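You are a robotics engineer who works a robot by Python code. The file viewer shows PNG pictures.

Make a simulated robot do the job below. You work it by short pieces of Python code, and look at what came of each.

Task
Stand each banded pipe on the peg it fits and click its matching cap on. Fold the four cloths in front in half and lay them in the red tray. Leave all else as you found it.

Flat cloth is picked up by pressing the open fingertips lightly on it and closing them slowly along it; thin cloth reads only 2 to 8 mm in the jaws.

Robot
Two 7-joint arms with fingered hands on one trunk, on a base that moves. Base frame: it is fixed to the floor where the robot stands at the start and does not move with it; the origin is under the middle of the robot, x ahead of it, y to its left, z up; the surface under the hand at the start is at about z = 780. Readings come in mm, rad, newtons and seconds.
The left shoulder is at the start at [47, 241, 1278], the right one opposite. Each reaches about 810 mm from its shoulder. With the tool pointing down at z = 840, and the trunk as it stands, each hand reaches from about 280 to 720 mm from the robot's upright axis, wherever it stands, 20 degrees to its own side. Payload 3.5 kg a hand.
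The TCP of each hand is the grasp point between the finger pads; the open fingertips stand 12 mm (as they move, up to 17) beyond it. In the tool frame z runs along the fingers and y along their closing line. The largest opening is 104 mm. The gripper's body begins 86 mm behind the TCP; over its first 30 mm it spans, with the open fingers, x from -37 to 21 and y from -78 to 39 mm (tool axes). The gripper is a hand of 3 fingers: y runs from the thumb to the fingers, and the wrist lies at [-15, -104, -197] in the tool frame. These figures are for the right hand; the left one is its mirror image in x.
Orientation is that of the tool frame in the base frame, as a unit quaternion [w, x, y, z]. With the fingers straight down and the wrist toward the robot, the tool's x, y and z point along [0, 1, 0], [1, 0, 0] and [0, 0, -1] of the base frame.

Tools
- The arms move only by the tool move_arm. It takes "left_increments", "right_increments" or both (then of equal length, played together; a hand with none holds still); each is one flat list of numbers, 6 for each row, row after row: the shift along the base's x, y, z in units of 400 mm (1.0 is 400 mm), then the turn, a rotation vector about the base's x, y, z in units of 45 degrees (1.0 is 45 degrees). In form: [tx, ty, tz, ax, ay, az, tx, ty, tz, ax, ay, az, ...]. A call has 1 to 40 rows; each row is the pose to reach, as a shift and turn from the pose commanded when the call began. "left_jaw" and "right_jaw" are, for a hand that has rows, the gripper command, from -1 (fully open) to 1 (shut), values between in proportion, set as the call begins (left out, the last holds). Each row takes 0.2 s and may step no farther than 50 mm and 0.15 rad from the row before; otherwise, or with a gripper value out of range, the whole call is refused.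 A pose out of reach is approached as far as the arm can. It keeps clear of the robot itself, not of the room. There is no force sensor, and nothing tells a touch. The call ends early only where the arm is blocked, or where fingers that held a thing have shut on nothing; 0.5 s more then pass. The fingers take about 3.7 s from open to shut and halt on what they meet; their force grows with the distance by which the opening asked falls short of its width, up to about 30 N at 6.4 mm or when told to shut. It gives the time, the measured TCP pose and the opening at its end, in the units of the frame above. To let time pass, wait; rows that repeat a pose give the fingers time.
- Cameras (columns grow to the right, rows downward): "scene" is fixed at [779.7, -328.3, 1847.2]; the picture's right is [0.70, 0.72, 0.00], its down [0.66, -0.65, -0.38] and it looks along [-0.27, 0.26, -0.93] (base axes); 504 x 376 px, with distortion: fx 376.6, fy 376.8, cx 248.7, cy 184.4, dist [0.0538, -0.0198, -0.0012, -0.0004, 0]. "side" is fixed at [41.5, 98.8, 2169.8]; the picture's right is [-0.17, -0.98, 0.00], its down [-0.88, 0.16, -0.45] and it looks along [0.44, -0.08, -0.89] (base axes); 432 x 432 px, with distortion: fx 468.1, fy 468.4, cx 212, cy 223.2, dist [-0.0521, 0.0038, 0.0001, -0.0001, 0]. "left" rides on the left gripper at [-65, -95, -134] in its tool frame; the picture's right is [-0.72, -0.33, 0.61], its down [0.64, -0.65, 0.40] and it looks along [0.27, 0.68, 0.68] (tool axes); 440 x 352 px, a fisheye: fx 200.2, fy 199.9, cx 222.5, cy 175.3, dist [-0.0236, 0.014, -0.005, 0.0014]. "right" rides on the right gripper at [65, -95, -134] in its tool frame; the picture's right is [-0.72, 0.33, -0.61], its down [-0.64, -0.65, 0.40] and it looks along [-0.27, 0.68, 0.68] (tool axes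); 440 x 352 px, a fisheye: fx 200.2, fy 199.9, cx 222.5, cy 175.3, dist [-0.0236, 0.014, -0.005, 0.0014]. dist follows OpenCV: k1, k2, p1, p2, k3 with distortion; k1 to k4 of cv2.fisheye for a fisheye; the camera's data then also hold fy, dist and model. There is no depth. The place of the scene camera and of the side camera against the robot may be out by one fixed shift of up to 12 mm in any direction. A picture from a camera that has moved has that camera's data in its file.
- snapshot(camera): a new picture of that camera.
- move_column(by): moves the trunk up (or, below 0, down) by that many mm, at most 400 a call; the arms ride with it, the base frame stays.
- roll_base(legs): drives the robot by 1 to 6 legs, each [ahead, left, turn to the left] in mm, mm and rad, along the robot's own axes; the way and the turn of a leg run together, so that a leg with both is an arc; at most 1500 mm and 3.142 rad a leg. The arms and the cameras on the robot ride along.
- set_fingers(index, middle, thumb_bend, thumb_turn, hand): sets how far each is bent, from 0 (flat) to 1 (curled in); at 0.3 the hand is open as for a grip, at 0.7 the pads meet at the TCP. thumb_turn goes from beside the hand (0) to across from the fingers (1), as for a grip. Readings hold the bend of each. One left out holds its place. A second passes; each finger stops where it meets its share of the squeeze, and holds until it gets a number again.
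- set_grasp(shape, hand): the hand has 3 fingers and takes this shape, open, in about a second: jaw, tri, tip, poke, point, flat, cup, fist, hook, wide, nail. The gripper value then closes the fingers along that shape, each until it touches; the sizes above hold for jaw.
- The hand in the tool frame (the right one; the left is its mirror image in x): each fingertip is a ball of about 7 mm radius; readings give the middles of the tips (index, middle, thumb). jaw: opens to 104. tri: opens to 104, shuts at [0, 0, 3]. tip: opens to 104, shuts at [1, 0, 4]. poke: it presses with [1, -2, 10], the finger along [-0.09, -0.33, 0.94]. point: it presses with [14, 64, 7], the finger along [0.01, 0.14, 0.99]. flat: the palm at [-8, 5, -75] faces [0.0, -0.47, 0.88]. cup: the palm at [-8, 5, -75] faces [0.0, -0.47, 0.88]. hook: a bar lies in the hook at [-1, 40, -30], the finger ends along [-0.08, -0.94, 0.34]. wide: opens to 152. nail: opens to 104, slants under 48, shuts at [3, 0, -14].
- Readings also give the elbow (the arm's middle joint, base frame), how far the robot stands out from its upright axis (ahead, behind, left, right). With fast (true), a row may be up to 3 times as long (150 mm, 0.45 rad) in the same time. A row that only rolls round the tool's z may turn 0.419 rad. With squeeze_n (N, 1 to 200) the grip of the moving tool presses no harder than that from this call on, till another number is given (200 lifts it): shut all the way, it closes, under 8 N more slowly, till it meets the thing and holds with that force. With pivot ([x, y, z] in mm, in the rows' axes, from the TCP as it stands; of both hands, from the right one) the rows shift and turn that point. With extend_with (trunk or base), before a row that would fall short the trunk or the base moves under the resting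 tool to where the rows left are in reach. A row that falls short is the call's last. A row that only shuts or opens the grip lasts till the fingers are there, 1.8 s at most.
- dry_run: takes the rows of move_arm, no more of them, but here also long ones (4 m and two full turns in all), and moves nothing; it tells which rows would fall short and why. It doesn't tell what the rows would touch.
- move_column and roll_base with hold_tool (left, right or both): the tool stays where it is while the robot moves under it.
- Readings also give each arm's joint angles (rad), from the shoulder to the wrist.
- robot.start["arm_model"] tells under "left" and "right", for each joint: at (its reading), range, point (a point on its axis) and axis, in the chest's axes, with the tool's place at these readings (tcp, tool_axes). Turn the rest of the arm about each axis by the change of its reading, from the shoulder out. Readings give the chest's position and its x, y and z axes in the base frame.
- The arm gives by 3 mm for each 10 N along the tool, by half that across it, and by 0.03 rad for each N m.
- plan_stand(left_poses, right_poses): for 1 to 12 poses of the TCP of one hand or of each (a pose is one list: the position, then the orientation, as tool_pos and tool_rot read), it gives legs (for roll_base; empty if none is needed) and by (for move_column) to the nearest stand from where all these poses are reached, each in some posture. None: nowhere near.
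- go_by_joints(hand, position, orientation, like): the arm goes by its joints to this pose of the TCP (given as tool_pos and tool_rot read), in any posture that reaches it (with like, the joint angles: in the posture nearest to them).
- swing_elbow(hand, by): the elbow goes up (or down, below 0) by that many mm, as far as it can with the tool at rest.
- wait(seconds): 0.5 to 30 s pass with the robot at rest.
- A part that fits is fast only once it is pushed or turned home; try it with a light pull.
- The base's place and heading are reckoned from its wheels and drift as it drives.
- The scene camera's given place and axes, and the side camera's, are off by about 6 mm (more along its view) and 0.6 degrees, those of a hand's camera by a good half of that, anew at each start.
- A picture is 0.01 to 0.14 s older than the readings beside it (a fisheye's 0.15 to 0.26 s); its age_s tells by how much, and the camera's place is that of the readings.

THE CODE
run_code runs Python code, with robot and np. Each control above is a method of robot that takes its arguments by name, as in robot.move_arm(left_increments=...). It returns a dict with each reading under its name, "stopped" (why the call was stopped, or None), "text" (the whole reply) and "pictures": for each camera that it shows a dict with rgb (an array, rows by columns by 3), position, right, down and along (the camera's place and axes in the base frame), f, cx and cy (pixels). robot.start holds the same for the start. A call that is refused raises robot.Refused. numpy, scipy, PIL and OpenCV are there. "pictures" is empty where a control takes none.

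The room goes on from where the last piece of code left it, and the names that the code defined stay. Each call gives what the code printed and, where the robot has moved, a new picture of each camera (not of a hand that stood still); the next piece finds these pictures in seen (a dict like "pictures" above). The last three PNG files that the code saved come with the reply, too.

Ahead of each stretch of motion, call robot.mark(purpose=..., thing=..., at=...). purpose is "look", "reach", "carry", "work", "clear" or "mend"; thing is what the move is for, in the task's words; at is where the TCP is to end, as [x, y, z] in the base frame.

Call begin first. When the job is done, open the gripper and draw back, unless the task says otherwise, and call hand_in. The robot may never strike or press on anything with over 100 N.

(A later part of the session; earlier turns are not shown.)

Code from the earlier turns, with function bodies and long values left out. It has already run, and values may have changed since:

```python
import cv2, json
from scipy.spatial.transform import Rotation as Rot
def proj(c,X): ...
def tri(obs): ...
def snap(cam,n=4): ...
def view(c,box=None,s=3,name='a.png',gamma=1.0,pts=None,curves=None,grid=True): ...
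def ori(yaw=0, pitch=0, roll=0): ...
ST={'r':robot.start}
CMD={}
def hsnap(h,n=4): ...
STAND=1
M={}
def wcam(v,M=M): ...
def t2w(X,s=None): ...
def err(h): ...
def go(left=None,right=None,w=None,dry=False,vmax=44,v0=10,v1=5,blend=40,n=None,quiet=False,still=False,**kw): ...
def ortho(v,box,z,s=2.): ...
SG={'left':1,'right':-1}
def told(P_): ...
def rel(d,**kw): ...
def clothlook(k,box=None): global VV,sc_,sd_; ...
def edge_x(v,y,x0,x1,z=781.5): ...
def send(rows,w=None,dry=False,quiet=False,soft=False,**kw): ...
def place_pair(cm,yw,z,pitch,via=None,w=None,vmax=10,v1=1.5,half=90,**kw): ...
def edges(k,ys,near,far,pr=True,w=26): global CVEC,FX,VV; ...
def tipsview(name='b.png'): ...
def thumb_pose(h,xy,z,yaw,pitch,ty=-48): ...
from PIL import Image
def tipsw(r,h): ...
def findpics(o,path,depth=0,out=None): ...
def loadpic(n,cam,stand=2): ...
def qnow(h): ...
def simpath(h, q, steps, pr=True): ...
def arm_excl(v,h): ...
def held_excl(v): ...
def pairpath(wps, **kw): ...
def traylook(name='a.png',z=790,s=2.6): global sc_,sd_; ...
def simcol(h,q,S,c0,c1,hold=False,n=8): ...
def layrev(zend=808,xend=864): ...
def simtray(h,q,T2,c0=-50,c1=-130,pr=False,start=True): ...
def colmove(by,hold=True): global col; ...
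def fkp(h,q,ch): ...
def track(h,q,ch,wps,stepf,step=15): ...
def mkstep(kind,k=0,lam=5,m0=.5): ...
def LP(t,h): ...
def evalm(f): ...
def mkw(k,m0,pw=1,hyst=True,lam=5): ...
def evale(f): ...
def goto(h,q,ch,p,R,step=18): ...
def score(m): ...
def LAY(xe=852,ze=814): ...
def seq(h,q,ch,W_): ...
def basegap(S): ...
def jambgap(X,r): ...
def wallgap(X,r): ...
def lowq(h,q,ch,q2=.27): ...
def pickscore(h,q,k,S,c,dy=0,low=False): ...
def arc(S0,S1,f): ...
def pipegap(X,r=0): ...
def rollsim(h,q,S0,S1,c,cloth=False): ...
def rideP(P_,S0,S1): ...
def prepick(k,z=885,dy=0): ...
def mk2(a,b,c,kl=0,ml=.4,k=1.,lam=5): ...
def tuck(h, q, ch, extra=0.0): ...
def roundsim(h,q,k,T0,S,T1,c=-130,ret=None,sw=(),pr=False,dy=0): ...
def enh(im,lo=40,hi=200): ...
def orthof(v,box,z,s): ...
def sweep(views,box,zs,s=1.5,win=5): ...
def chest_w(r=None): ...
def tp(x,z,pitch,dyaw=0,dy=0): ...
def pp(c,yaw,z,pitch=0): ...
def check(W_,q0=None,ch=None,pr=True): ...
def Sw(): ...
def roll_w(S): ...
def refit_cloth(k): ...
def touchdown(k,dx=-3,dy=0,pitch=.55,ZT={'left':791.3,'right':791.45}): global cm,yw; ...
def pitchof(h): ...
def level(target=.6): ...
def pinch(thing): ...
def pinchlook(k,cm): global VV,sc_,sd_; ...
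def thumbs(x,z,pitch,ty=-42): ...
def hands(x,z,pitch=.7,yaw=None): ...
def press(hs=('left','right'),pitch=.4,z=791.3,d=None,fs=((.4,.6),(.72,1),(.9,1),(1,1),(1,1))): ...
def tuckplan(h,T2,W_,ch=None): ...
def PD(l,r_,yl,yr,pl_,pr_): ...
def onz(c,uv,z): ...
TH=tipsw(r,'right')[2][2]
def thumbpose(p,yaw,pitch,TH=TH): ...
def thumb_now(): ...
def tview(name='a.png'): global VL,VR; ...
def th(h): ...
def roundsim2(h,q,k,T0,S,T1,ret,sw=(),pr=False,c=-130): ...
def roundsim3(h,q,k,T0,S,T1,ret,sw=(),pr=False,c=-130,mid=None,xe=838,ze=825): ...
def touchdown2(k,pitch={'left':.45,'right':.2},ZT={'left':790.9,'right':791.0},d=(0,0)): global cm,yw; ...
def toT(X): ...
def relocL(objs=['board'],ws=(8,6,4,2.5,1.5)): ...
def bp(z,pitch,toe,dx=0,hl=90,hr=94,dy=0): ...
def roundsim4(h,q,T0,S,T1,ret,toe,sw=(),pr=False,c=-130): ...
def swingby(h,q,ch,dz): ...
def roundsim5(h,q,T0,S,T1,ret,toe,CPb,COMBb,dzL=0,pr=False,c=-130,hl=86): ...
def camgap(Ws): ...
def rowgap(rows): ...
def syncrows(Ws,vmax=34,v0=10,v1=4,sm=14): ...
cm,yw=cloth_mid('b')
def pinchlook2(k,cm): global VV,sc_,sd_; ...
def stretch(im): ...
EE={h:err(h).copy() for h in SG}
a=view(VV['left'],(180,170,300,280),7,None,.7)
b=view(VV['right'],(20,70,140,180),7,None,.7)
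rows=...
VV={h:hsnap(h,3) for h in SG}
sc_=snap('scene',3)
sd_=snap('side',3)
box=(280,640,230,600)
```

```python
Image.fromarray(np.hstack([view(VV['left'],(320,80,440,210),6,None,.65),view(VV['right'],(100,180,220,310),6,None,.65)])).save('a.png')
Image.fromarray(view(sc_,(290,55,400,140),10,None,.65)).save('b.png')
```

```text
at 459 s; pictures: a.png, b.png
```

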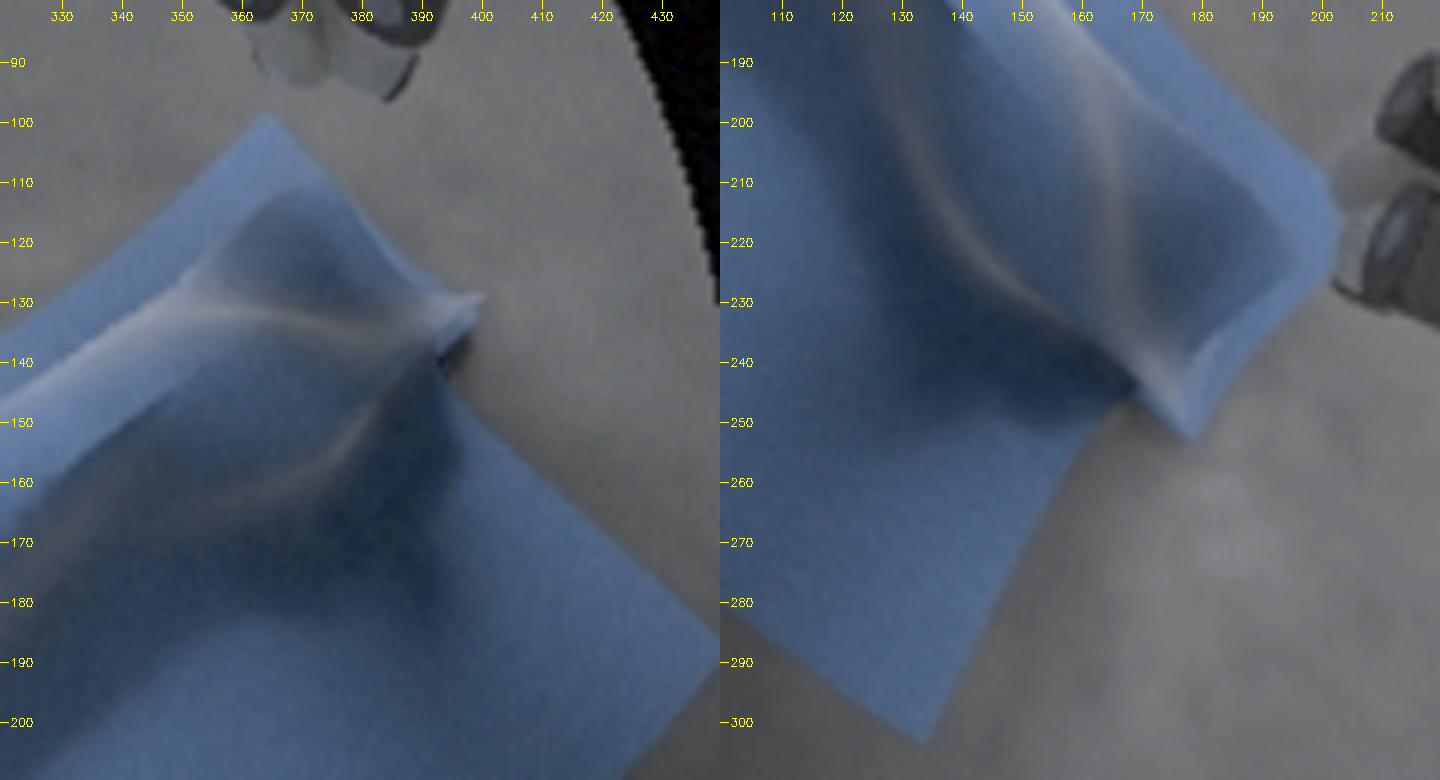

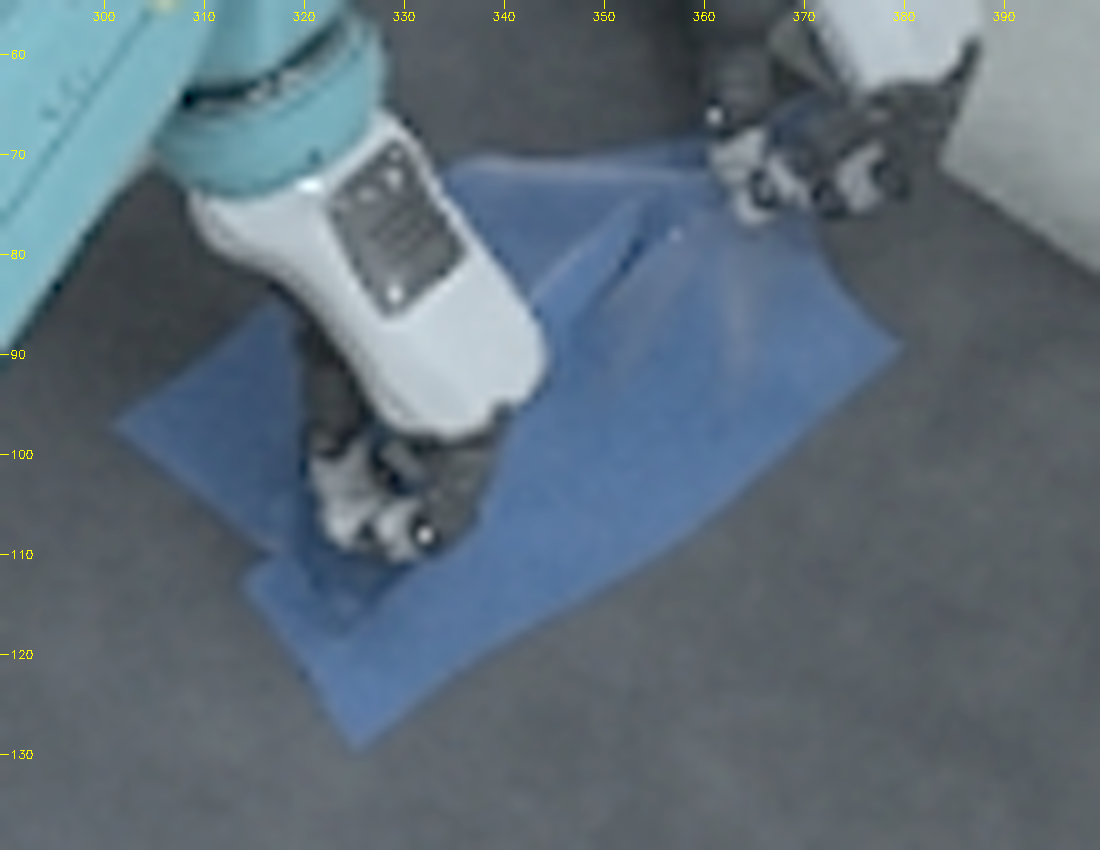

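```python
cL,cR,cS,cD=wcam(VV['left']),wcam(VV['right']),wcam(sc_),wcam(sd_)
def T3(obs):
    X=tri(obs);return X.round(1),[ (proj(c,X[None])[0]-np.array(uv)).round(1).tolist() for c,uv in obs]
print('farR',T3([(cL,(364.3,98.2)),(cS,(325.3,130))]))
print('fold',T3([(cL,(400.5,129)),(cR,(178.3,253.3)),(cS,(313.7,112.7))]))
print('nearR',T3([(cR,(133.7,303.8)),(cS,(300.8,97))]))
print('dent',T3([(cL,(371,110.5)),(cR,(196,222)),(cS,(324,118))]))
print('farL',onz(cS,(380,89.3),781.5))
print('under',T3([(cL,(393,141.5)),(cR,(169,244.5))]))
print('crest',T3([(cL,(353,129)),(cR,(163,196))]))
print(TH, CMD['left'][0],CMD['right'][0])
for h in SG: print(h,t2w(CMD[h][0]).round(1),pitchof(h),qnow(h).round(2))
```

```text
farR (array([507.4, 293. , 781.2]), [[-0.3, -0.0], [-0.1, -0.0]])
fold (array([440.2, 311.1, 789. ]), [[-0.5, 1.0], [1.2, 0.5], [0.0, -0.1]])
nearR (array([367.5, 329.1, 783.4]), [[-0.0, 0.2], [0.1, 0.0]])
dent (array([480. , 314.3, 797.3]), [[0.3, -1.0], [-1.1, -0.1], [0.1, 0.1]])
farL [533.1 540.9 781.5]
under (array([442.5, 325.3, 783.6]), [[-1.1, -1.5], [-1.2, 1.3]])
crest (array([465.2, 364.8, 827.2]), [[0.1, 0.1], [0.1, -0.1]])
[  0.  -22.7   3.5] [493.01 481.75 852.8 ] [476.06 303.4  853.  ]
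left [481.1 500.7 852.8] 0.4083549409508235 [ 1.58  0.32 -1.57  0.82  1.62 -0.78 -0.22]
right [468.2 322.  853. ] 0.5654534966274567 [ 1.42  0.04 -1.42  1.27  0.57 -1.74  1.75]
at 459 s; pictures: none, as the robot has not moved
```

```python
def curW(h): return (t2w(CMD[h][0]),Rot.from_euler('z',M['d%d'%STAND][2])*CMD[h][1])
TH68=np.array([0,-41.5,4.])
Ph=thumbpose((499,318,803),2,10,TH68)
W=[{'left':curW('left'),'right':Ph},{'left':curW('left'),'right':thumbpose((499,318,787.3),2,10,TH68)},{'left':curW('left'),'right':thumbpose((555,333,787.3),5,10,TH68)},{'left':curW('left'),'right':thumbpose((598,372,787.3),7,10,TH68)}]
check(W);print(camgap(W))
Pm=thumbpose((485,316,846),1,7,TH68)
robot.mark(purpose='mend',thing='blue cloth',at=[float(x) for x in told(Ph)[0]])
r=go(right=[told(Pm),told(Ph)],w={'right':68},n=13,still=True,soft=True)
p,R,T,Tw=tipsw(r,'right');print(T.round(1),t2w(Tw).round(1),err('right'))
```

```text
chk left 23 {'wall': 27.57, 'body': 197.74, 'joint': 0.72, 'q2': 0.32, 'q4': 0.82, 'ez': 249.65} q [ 1.58  0.32 -1.58  0.82  1.62 -0.77 -0.21]
  chk right -170 {'wall': 235.82, 'body': 106.44, 'joint': 0.11, 'q2': -0.29, 'q4': 0.15, 'ez': 218.63} q [ 1.46 -0.29 -1.6   0.15  0.62 -0.92  1.34]
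[[54, 55, 58, 63, 69, 76, 84, 93], [93, 94, 95, 97, 98, 100, 101, 103], [103, 105, 108, 111, 115, 119, 123, 128], [128, 130, 133, 136, 140, 143, 148, 152]]
right [546.1 299.5 814.3] ypr [ 0.59  9.73 -0.21] w 67.7 elb [399.0, 9.0, 1041.0] q [ 1.39  0.05 -1.53  1.09  0.42 -1.51  1.71] tips [[5.7, 41.6, 4.2], [-10.4, 40.1, 4.2], [-0.1, -42.1, 3.8]]
t 461.5 base [-32.3, -2.6, 0.573] chest [21.0, 35.5, 1150.0] out [750.0, 240.0, 370.0, 300.0]
  err right [-0.83  0.3   0.15] [-0.21  0.26 -0.15]
[[  5.7  41.6   4.2]
 [-10.4  40.1   4.2]
 [ -0.1 -42.1   3.8]] [[579.8 326.7 817.2]
 [578.9 310.6 817. ]
 [497.5 318.2 803.4]] [-0.83  0.3   0.15]
at 462 s; pictures: scene, right, side
```

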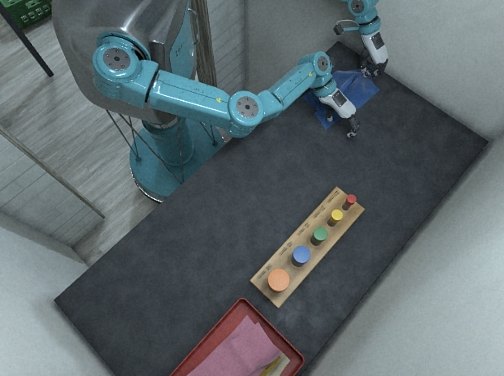

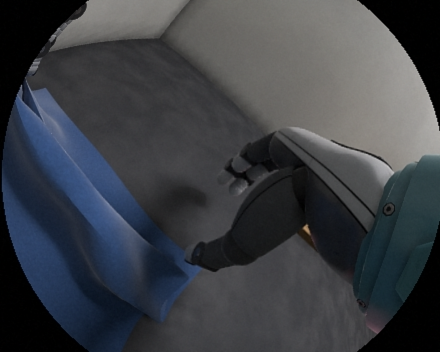

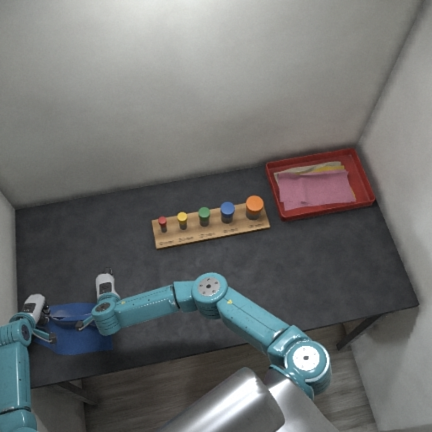

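```python
TH68=np.array([0,-42,3.8])
for pe in (15,22,30):
    for e in ((560,336),(585,358),(600,374)):
        W=[{'left':curW('left'),'right':thumbpose((499,318,787.3),2,10,TH68)},{'left':curW('left'),'right':thumbpose((*e,787.3),6,pe,TH68)}]
        q=qnow('right')
        for P_ in W: q,s,m=goto('right',q,chest_w(),*P_['right'])
        print(pe,e,round(s),{k:round(float(v),2) for k,v in m.items()},q.round(2))
VV={h:hsnap(h,3) for h in SG}
for h in SG: VV[h].update(cam=h,stand=STAND)
Image.fromarray(np.hstack([view(VV['left'],(280,40,440,210),5,None,.65),view(VV['right'],(100,175,260,345),5,None,.65)])).save('a.png')
```

```text
15 (560, 336) 25 {'wall': 244.13, 'body': 138.31, 'joint': 0.35, 'q2': -0.05, 'q4': 0.73, 'ez': 196.72} [ 1.39 -0.05 -1.57  0.73  0.37 -1.21  1.61]
15 (585, 358) -98 {'wall': 252.57, 'body': 145.18, 'joint': 0.39, 'q2': -0.01, 'q4': 0.78, 'ez': 199.55} [ 1.41 -0.01 -1.6   0.78  0.37 -1.21  1.63]
15 (600, 374) -163 {'wall': 233.97, 'body': 108.57, 'joint': 0.14, 'q2': -0.26, 'q4': 0.26, 'ez': 204.3} [ 1.4  -0.26 -1.62  0.26  0.45 -0.98  1.48]
22 (560, 336) 28 {'wall': 245.51, 'body': 139.34, 'joint': 0.36, 'q2': -0.04, 'q4': 0.81, 'ez': 190.77} [ 1.38 -0.04 -1.63  0.81  0.25 -1.27  1.73]
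22 (585, 358) -132 {'wall': 227.61, 'body': 106.75, 'joint': 0.14, 'q2': -0.26, 'q4': 0.3, 'ez': 198.22} [ 1.38 -0.26 -1.61  0.3   0.28 -1.    1.62]
22 (600, 374) -315 {'wall': 254.84, 'body': 45.66, 'joint': -0.53, 'q2': -0.65, 'q4': -0.5, 'ez': 219.59} [ 1.41 -0.14 -1.66  0.54  0.31 -1.11  1.68]
30 (560, 336) 27 {'wall': 246.92, 'body': 136.94, 'joint': 0.36, 'q2': -0.04, 'q4': 0.85, 'ez': 183.27} [ 1.36 -0.04 -1.7   0.85  0.11 -1.33  1.84]
30 (585, 358) -27 {'wall': 225.93, 'body': 104.96, 'joint': 0.14, 'q2': -0.26, 'q4': 0.36, 'ez': 187.58} [ 1.35 -0.26 -1.68  0.36  0.13 -1.07  1.78]
30 (600, 374) -150 {'wall': 225.83, 'body': 103.62, 'joint': 0.13, 'q2': -0.28, 'q4': 0.31, 'ez': 191.74} [ 1.36 -0.28 -1.71  0.31  0.17 -1.03  1.76]
at 462 s; pictures: a.png
```

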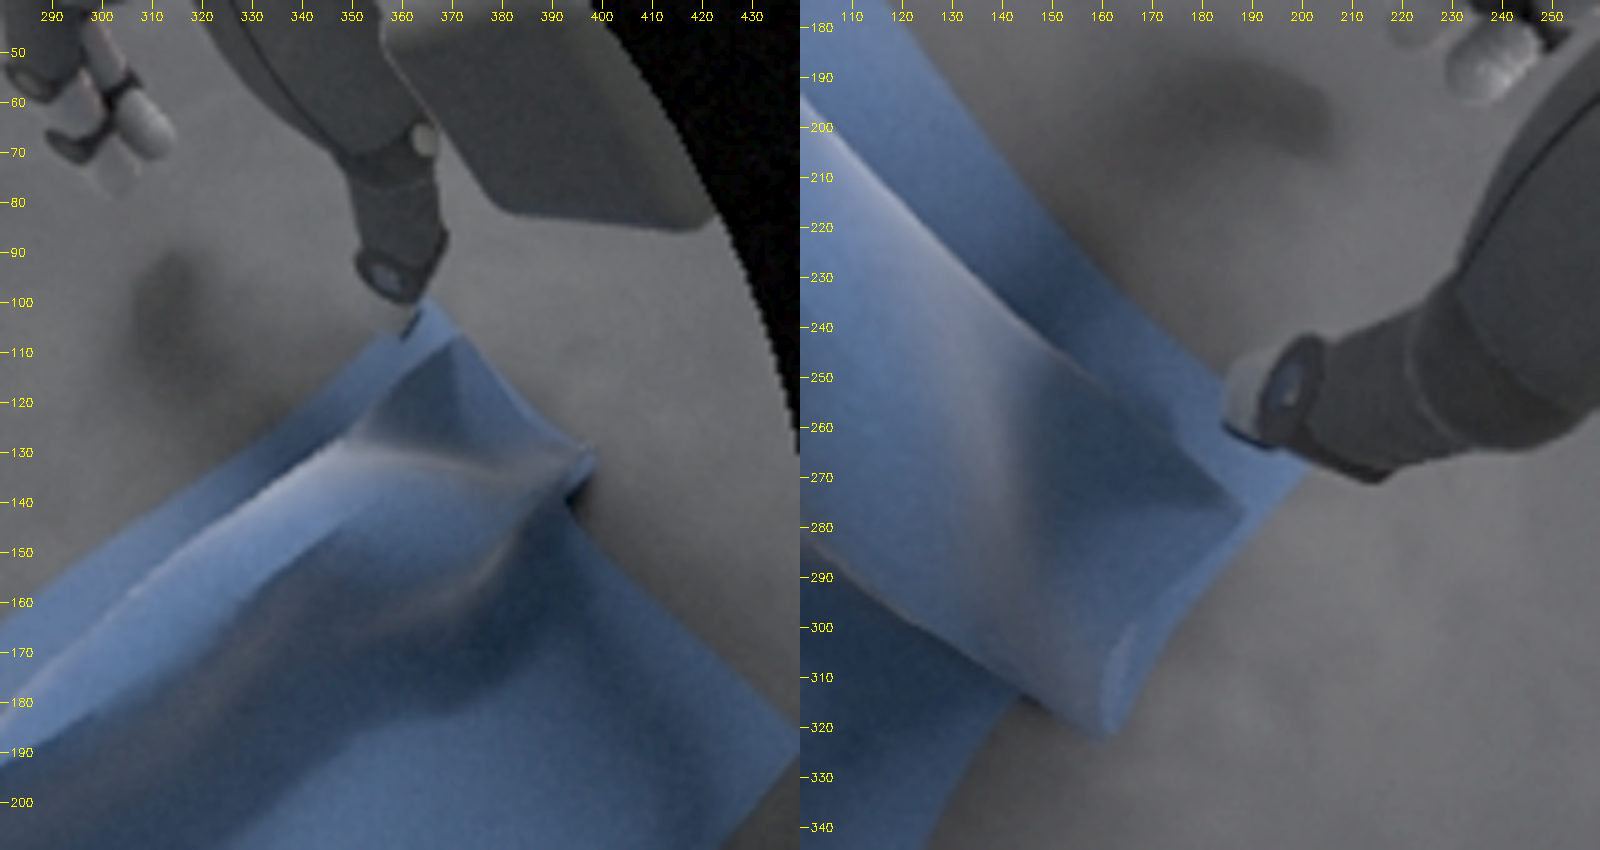

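```python
for ye,pe in ((25,18),(35,18),(35,25),(45,22)):
    W=[thumbpose((499,318,787.3),2,10,TH68),thumbpose((535,324,787.3),2+(ye-2)*.33,10+(pe-10)*.33,TH68),thumbpose((567,342,787.3),2+(ye-2)*.66,10+(pe-10)*.66,TH68),thumbpose((596,368,787.3),ye,pe,TH68)]
    q=qnow('right');o=[]
    for P_ in W: q,s,m=goto('right',q,chest_w(),*P_);o.append(round(s))
    print(ye,pe,o,{k:round(float(v),2) for k,v in m.items()},q.round(2))
```

```text
25 18 [48, 52, 41, -12] {'wall': 252.15, 'body': 119.78, 'joint': 0.22, 'q2': -0.18, 'q4': 0.32, 'ez': 202.19} [ 1.4  -0.18 -1.57  0.32  0.43 -0.68  1.28]
35 18 [48, 54, 54, 15] {'wall': 269.62, 'body': 137.95, 'joint': 0.34, 'q2': -0.06, 'q4': 0.5, 'ez': 200.54} [ 1.41 -0.06 -1.59  0.5   0.5  -0.6   1.16]
35 25 [48, 55, 61, 47] {'wall': 280.47, 'body': 151.25, 'joint': 0.44, 'q2': 0.04, 'q4': 0.71, 'ez': 193.99} [ 1.39  0.04 -1.67  0.71  0.21 -0.66  1.49]
45 22 [48, 56, 68, 40] {'wall': 292.71, 'body': 155.57, 'joint': 0.46, 'q2': 0.06, 'q4': 0.67, 'ez': 199.07} [ 1.41  0.06 -1.66  0.67  0.44 -0.46  1.2 ]
at 462 s; pictures: none, as the robot has not moved
```

```python
ye,pe=35,25
WD=[thumbpose((500,318,787.3),2,10,TH68),thumbpose((535,324,787.3),2+(ye-2)*.33,10+(pe-10)*.33,TH68),thumbpose((567,342,787.3),2+(ye-2)*.66,10+(pe-10)*.66,TH68),thumbpose((596,368,787.3),ye,pe,TH68)]
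robot.mark(purpose='mend',thing='blue cloth',at=[float(x) for x in told(WD[2])[0]])
r=go(right=[told(WD[0])],vmax=8,v0=6,v1=2,still=True,soft=True)
print(th('right').round(1))
```

```text
right [547.6 299.3 799.5] ypr [ 0.59  9.73 -0.21] w 67.5 elb [395.0, 10.0, 1034.0] q [ 1.36  0.04 -1.54  1.05  0.4  -1.48  1.71] tips [[5.7, 41.6, 4.2], [-10.4, 40.1, 4.2], [-0.1, -42.1, 3.8]]
t 462.5 base [-32.3, -2.6, 0.573] chest [20.8, 35.4, 1150.1] out [750.0, 240.0, 370.0, 300.0]
  err right [-0.86  0.12  1.16] [-0.21  0.26 -0.15]
[499.  318.1 788.6]
at 463 s; pictures: scene, right, side
```

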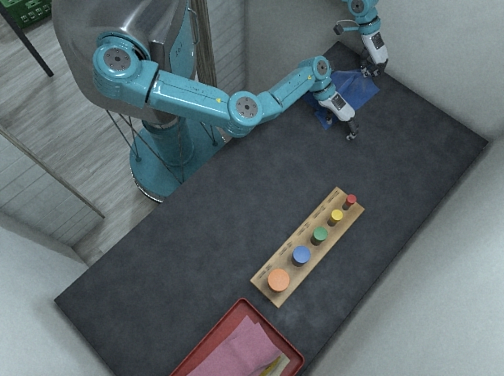

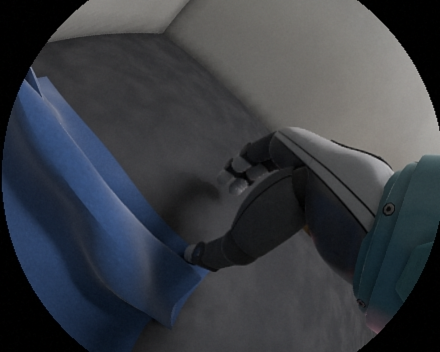

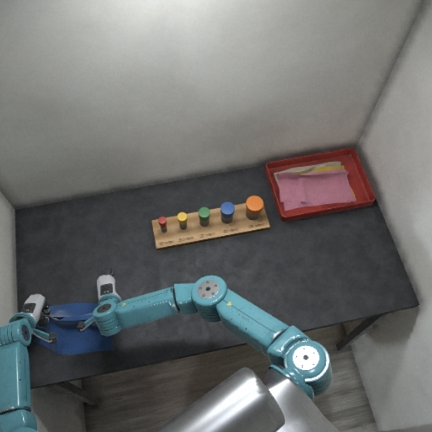

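```python
def thumbrows(h,pts,n,THv):
    # pts: list of (x,y,z,yaw,pitch), first is the present one
    pts=np.array(pts,float);s=np.r_[0,np.cumsum(np.linalg.norm(np.diff(pts[:,:3],axis=0),axis=1))];rows=[]
    for i in range(1,n+1):
        u=i/n;u=.5*u+.5*(3*u*u-2*u**3);v=[np.interp(u*s[-1],s,pts[:,j]) for j in range(5)]
        p,R=told(thumbpose(v[:3],v[3],v[4],THv));rows.append(np.r_[p-CMD[h][0],(R*CMD[h][1].inv()).as_rotvec()])
    return np.array(rows)
def blook(box=(330,680,240,600)):
    global VV,sc_,sd_,cL,cR,cS,cD
    VV={h:hsnap(h,3) for h in SG}
    for h in SG: VV[h].update(cam=h,stand=STAND)
    sc_=snap('scene',3);sc_.update(cam='scene',stand=0);sd_=snap('side',3);sd_.update(cam='side',stand=0)
    cL,cR,cS,cD=wcam(VV['left']),wcam(VV['right']),wcam(sc_),wcam(sd_)
    Image.fromarray(np.hstack([view(VV['left'],None,2,None,.65),view(VV['right'],None,2,None,.65)])).save('a.png')
    ims=[]
    for v in (sc_,VV['left'],VV['right']):
        im=ortho(v,box,781.5,1.8)
        for h in SG:
            for X in t2w(tipsw(ST['r'],h)[3]): cv2.circle(im,(int((box[3]-X[1])*1.8),int((box[1]-X[0])*1.8)),3,(255,0,0),-1)
        ims.append(im)
    Image.fromarray(np.hstack(ims)).save('b.png')
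    for h in SG:
        T=tipsw(ST['r'],h);print(h,t2w(T[3]).round(1).tolist(),'tipdist',np.linalg.norm(T[2][:2]-T[2][2],axis=1).round(1))
rows=thumbrows('right',[(500,318,787.3,2,10),(535,324,787.3,13,15),(567,342,787.3,24,20),(580,353,787.3,28,22)],11,TH68)
r=send({'right':rows},soft=True);blook()
```

```text
right [621.  348.5 807.7] ypr [26.78 21.62  0.05] w 66.2 elb [403.0, 3.0, 1040.0] q [ 1.4   0.07 -1.64  0.85  0.26 -0.87  1.51] tips [[5.7, 41.6, 4.2], [-10.4, 40.1, 4.2], [-0.5, -41.4, 2.9]]
t 465.1 base [-32.3, -2.6, 0.573] chest [20.7, 35.3, 1149.6] out [790.0, 240.0, 370.0, 300.0]
  err right [-1.05 -0.22  1.14] [-0.13  0.36  0.1 ]
left [[482.0, 493.9, 850.2], [485.6, 511.6, 849.9], [469.4, 501.5, 851.2]] tipdist [14.8 19.1]
right [[644.9, 394.3, 819.1], [651.2, 379.5, 818.6], [579.3, 352.3, 789.8]] tipdist [83.2 82.1]
at 465 s; pictures: scene, right, side, a.png, b.png
```

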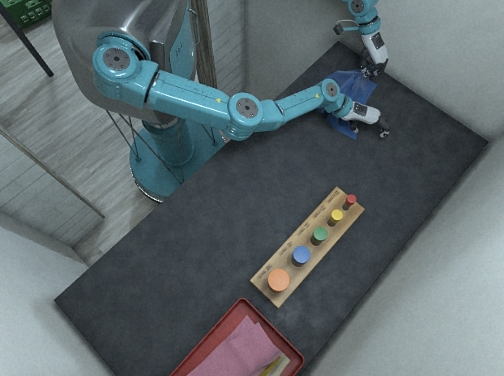

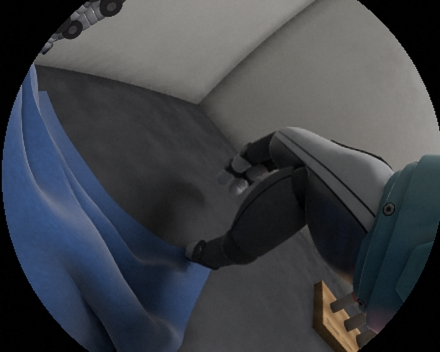

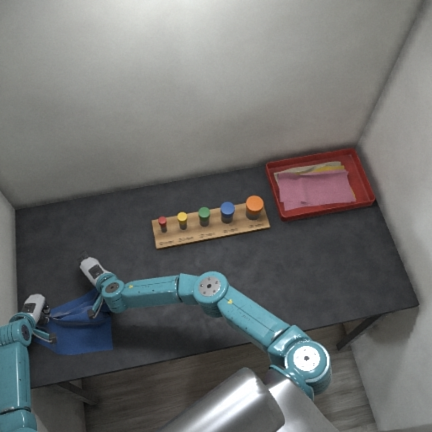

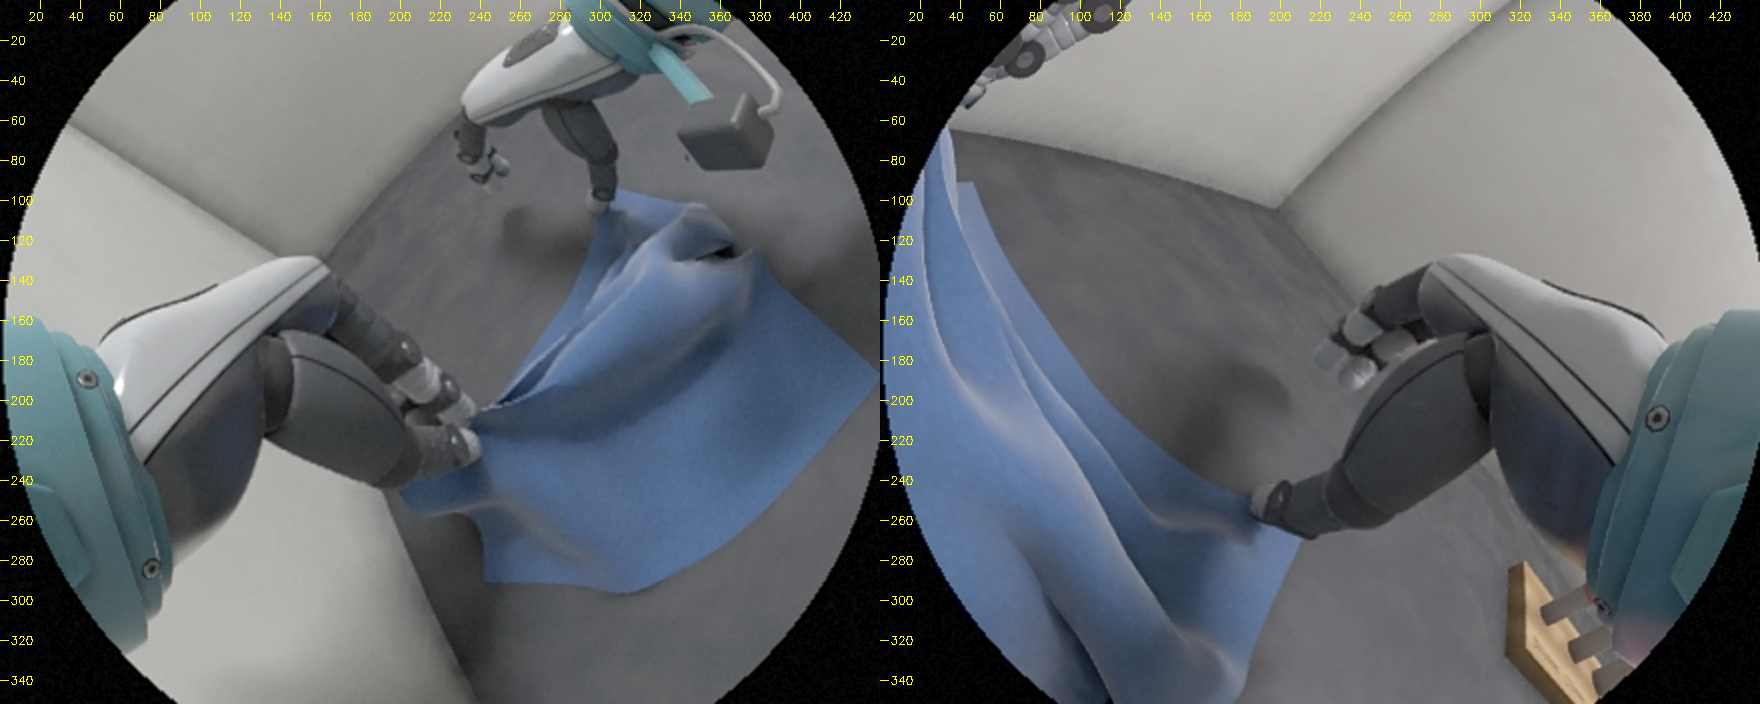

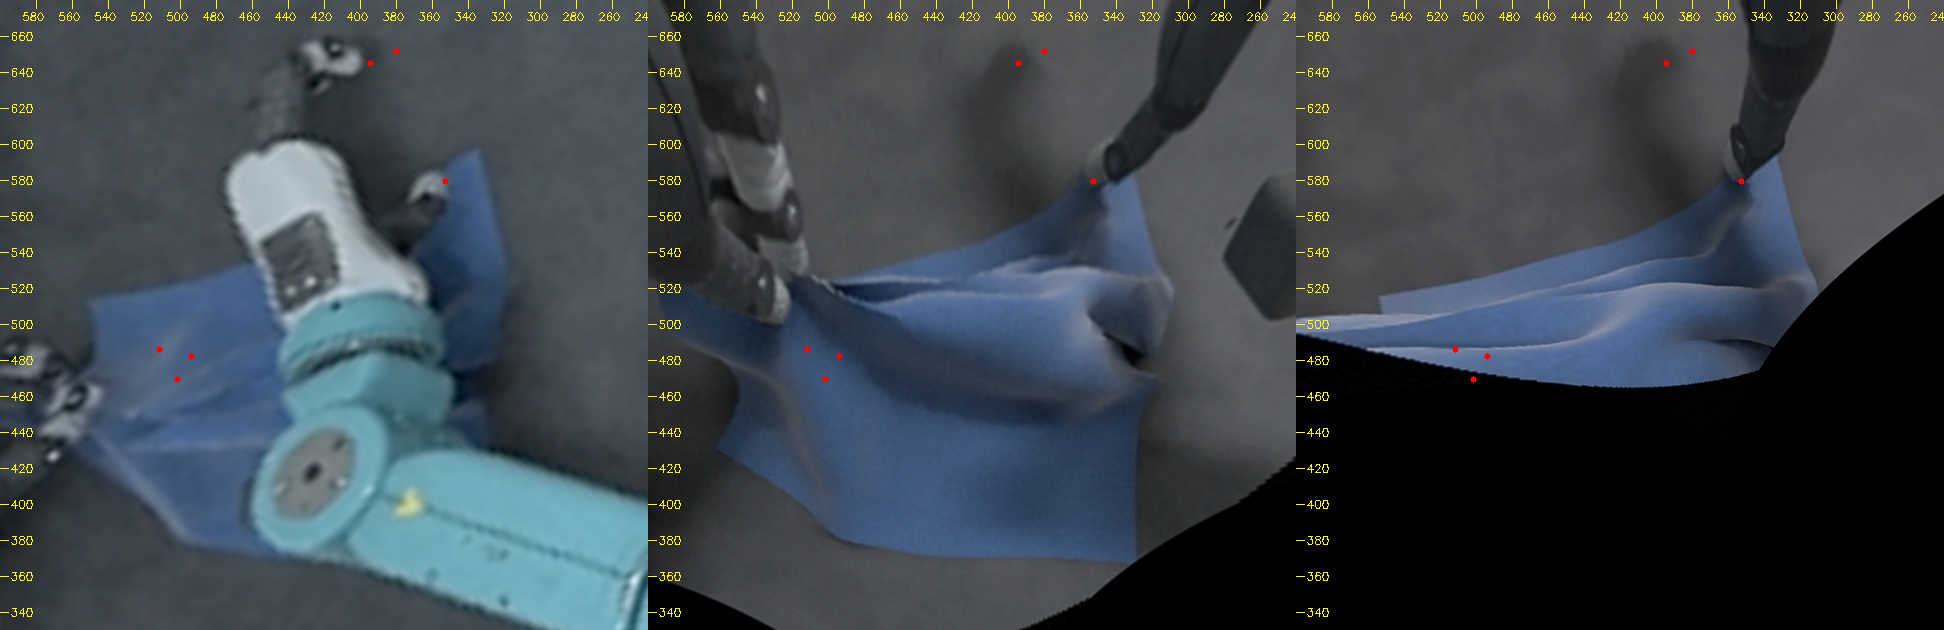

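```python
q=qnow('right');q,s,m=goto('right',q,chest_w(),*thumbpose((614,376,787.5),43,26,TH68));print(s,m,q.round(2))
if s>10:
    robot.mark(purpose='mend',thing='blue cloth',at=[float(x) for x in told(thumbpose((614,376,787.5),43,26,TH68))[0]])
    rows=thumbrows('right',[(580,353,787.3,28,22),(598,363,787.4,36,24),(614,376,787.5,43,26)],6,TH68)
    r=send({'right':rows},soft=True);blook()
```

```text
13.27423709048913 {'wall': np.float64(289.50822738712344), 'body': np.float64(142.721633224283), 'joint': np.float64(0.3807051949639877), 'q2': np.float64(-0.02072480503601233), 'q4': np.float64(0.4884949139365942), 'ez': np.float64(194.72343322527854)} [ 1.4  -0.02 -1.68  0.49  0.31 -0.37  1.34]
right [649.1 378.2 809.8] ypr [41.56 25.86 -0.02] w 64.8 elb [387.0, 25.0, 1039.0] q [ 1.4  -0.02 -1.66  0.51  0.3  -0.39  1.33] tips [[5.7, 41.6, 4.2], [-10.4, 40.1, 4.2], [0.1, -38.9, 3.3]]
t 466.8 base [-32.2, -2.6, 0.573] chest [21.0, 35.5, 1149.5] out [830.0, 240.0, 370.0, 290.0]
  err right [-0.88  0.11  0.47] [-0.11  0.09 -0.16]
left [[482.3, 493.8, 850.0], [485.9, 511.5, 849.7], [469.7, 501.4, 851.0]] tipdist [14.8 19.1]
right [[664.4, 431.6, 824.2], [674.4, 418.9, 823.5], [614.8, 377.9, 789.9]] tipdist [80.7 79.7]
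at 467 s; pictures: scene, right, side, a.png, b.png
```

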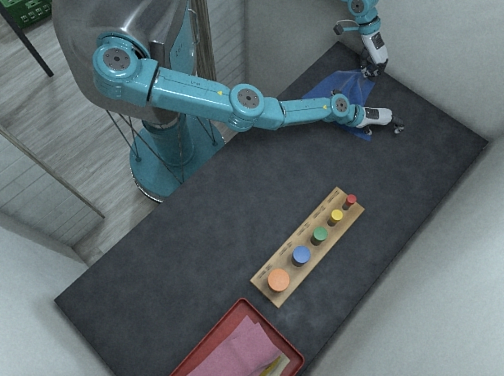

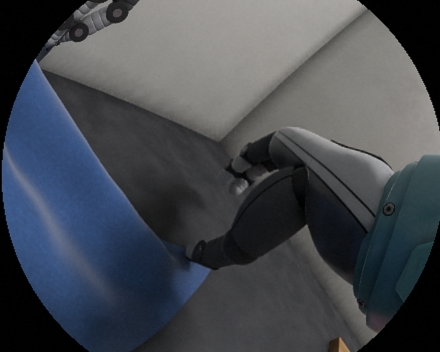

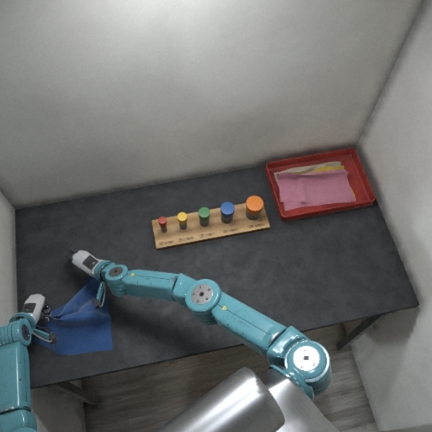

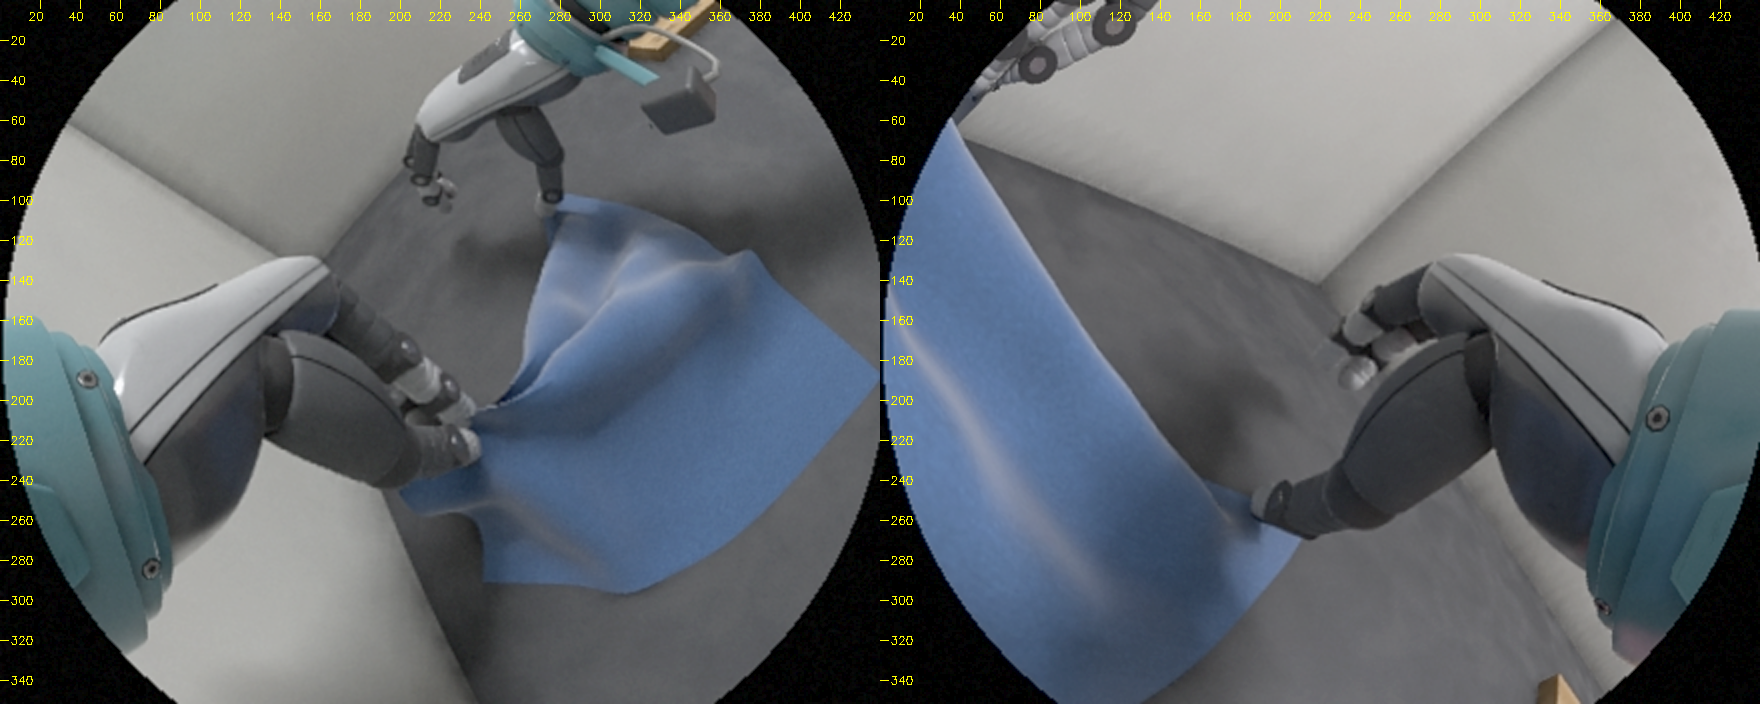

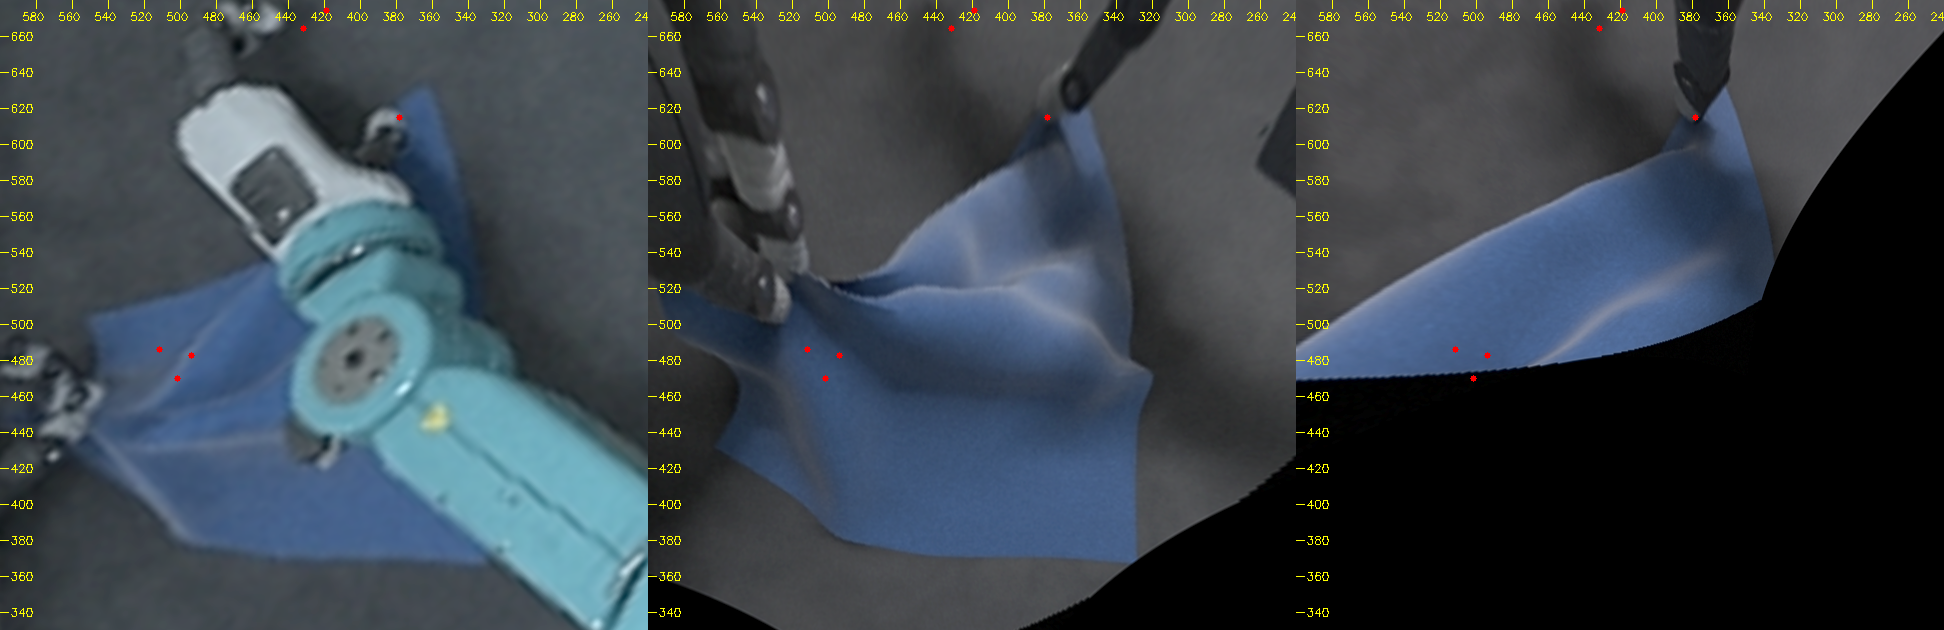

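```python
Lc=curW('left')
P1=thumbpose((612,372,812),40,22,TH68)
P2=(np.array([565,362,846.]),ori(30,8))
P3=(np.array([497,358,828.]),ori(20,.5))
W=[{'left':Lc,'right':P_} for P_ in (P1,P2,P3)]
print(camgap(W));check(W)
print(camgap([W[-1],{'left':Lc,'right':(np.array([495,366,791.]),ori(5,.5))}]))
```

```text
[[174, 171, 168, 165, 163, 160, 158, 156], [156, 146, 137, 128, 120, 112, 105, 99], [99, 92, 86, 80, 74, 69, 65, 62]]
  chk left 23 {'wall': 27.57, 'body': 197.41, 'joint': 0.72, 'q2': 0.31, 'q4': 0.82, 'ez': 249.83} q [ 1.58  0.31 -1.58  0.82  1.62 -0.77 -0.22]
  chk right 29 {'wall': 281.31, 'body': 150.73, 'joint': 0.42, 'q2': 0.01, 'q4': 0.59, 'ez': 212.55} q [ 1.5   0.05 -1.6   1.12  0.7  -1.31  1.47]
[[174, 153, 133, 115, 98, 84, 71, 62], [62, 59, 58, 58, 59, 60, 63, 66]]
at 467 s; pictures: none, as the robot has not moved
```

```python
robot.mark(purpose='mend',thing='blue cloth',at=[float(x) for x in told(P3)[0]])
r=go(right=[told(P_) for P_ in (P1,P2,P3)],w={'right':60},vmax=28,v0=8,v1=4,blend=25,still=True,soft=True)
EE['right']=err('right');blook()
```

```text
right [504.6 339.1 828. ] ypr [18.8   0.57 -0.01] w 59.6 elb [407.0, 15.0, 1075.0] q [ 1.52  0.05 -1.63  1.12  0.73 -1.3   1.49] tips [[5.8, 37.5, 3.2], [-10.0, 36.2, 4.2], [-0.5, -37.5, 2.9]]
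t 469.2 base [-32.3, -2.6, 0.573] chest [21.0, 35.5, 1149.9] out [750.0, 240.0, 370.0, 300.0]
  err right [-1.06  0.36  0.  ] [ 0.01 -0.07  0.1 ]
left [[482.3, 494.0, 849.8], [485.9, 511.7, 849.5], [469.7, 501.6, 850.8]] tipdist [14.8 19.1]
right [[529.2, 376.7, 825.2], [533.4, 361.4, 824.2], [460.9, 345.0, 824.7]] tipdist [75.3 74.3]
at 469 s; pictures: scene, right, side, a.png, b.png
```

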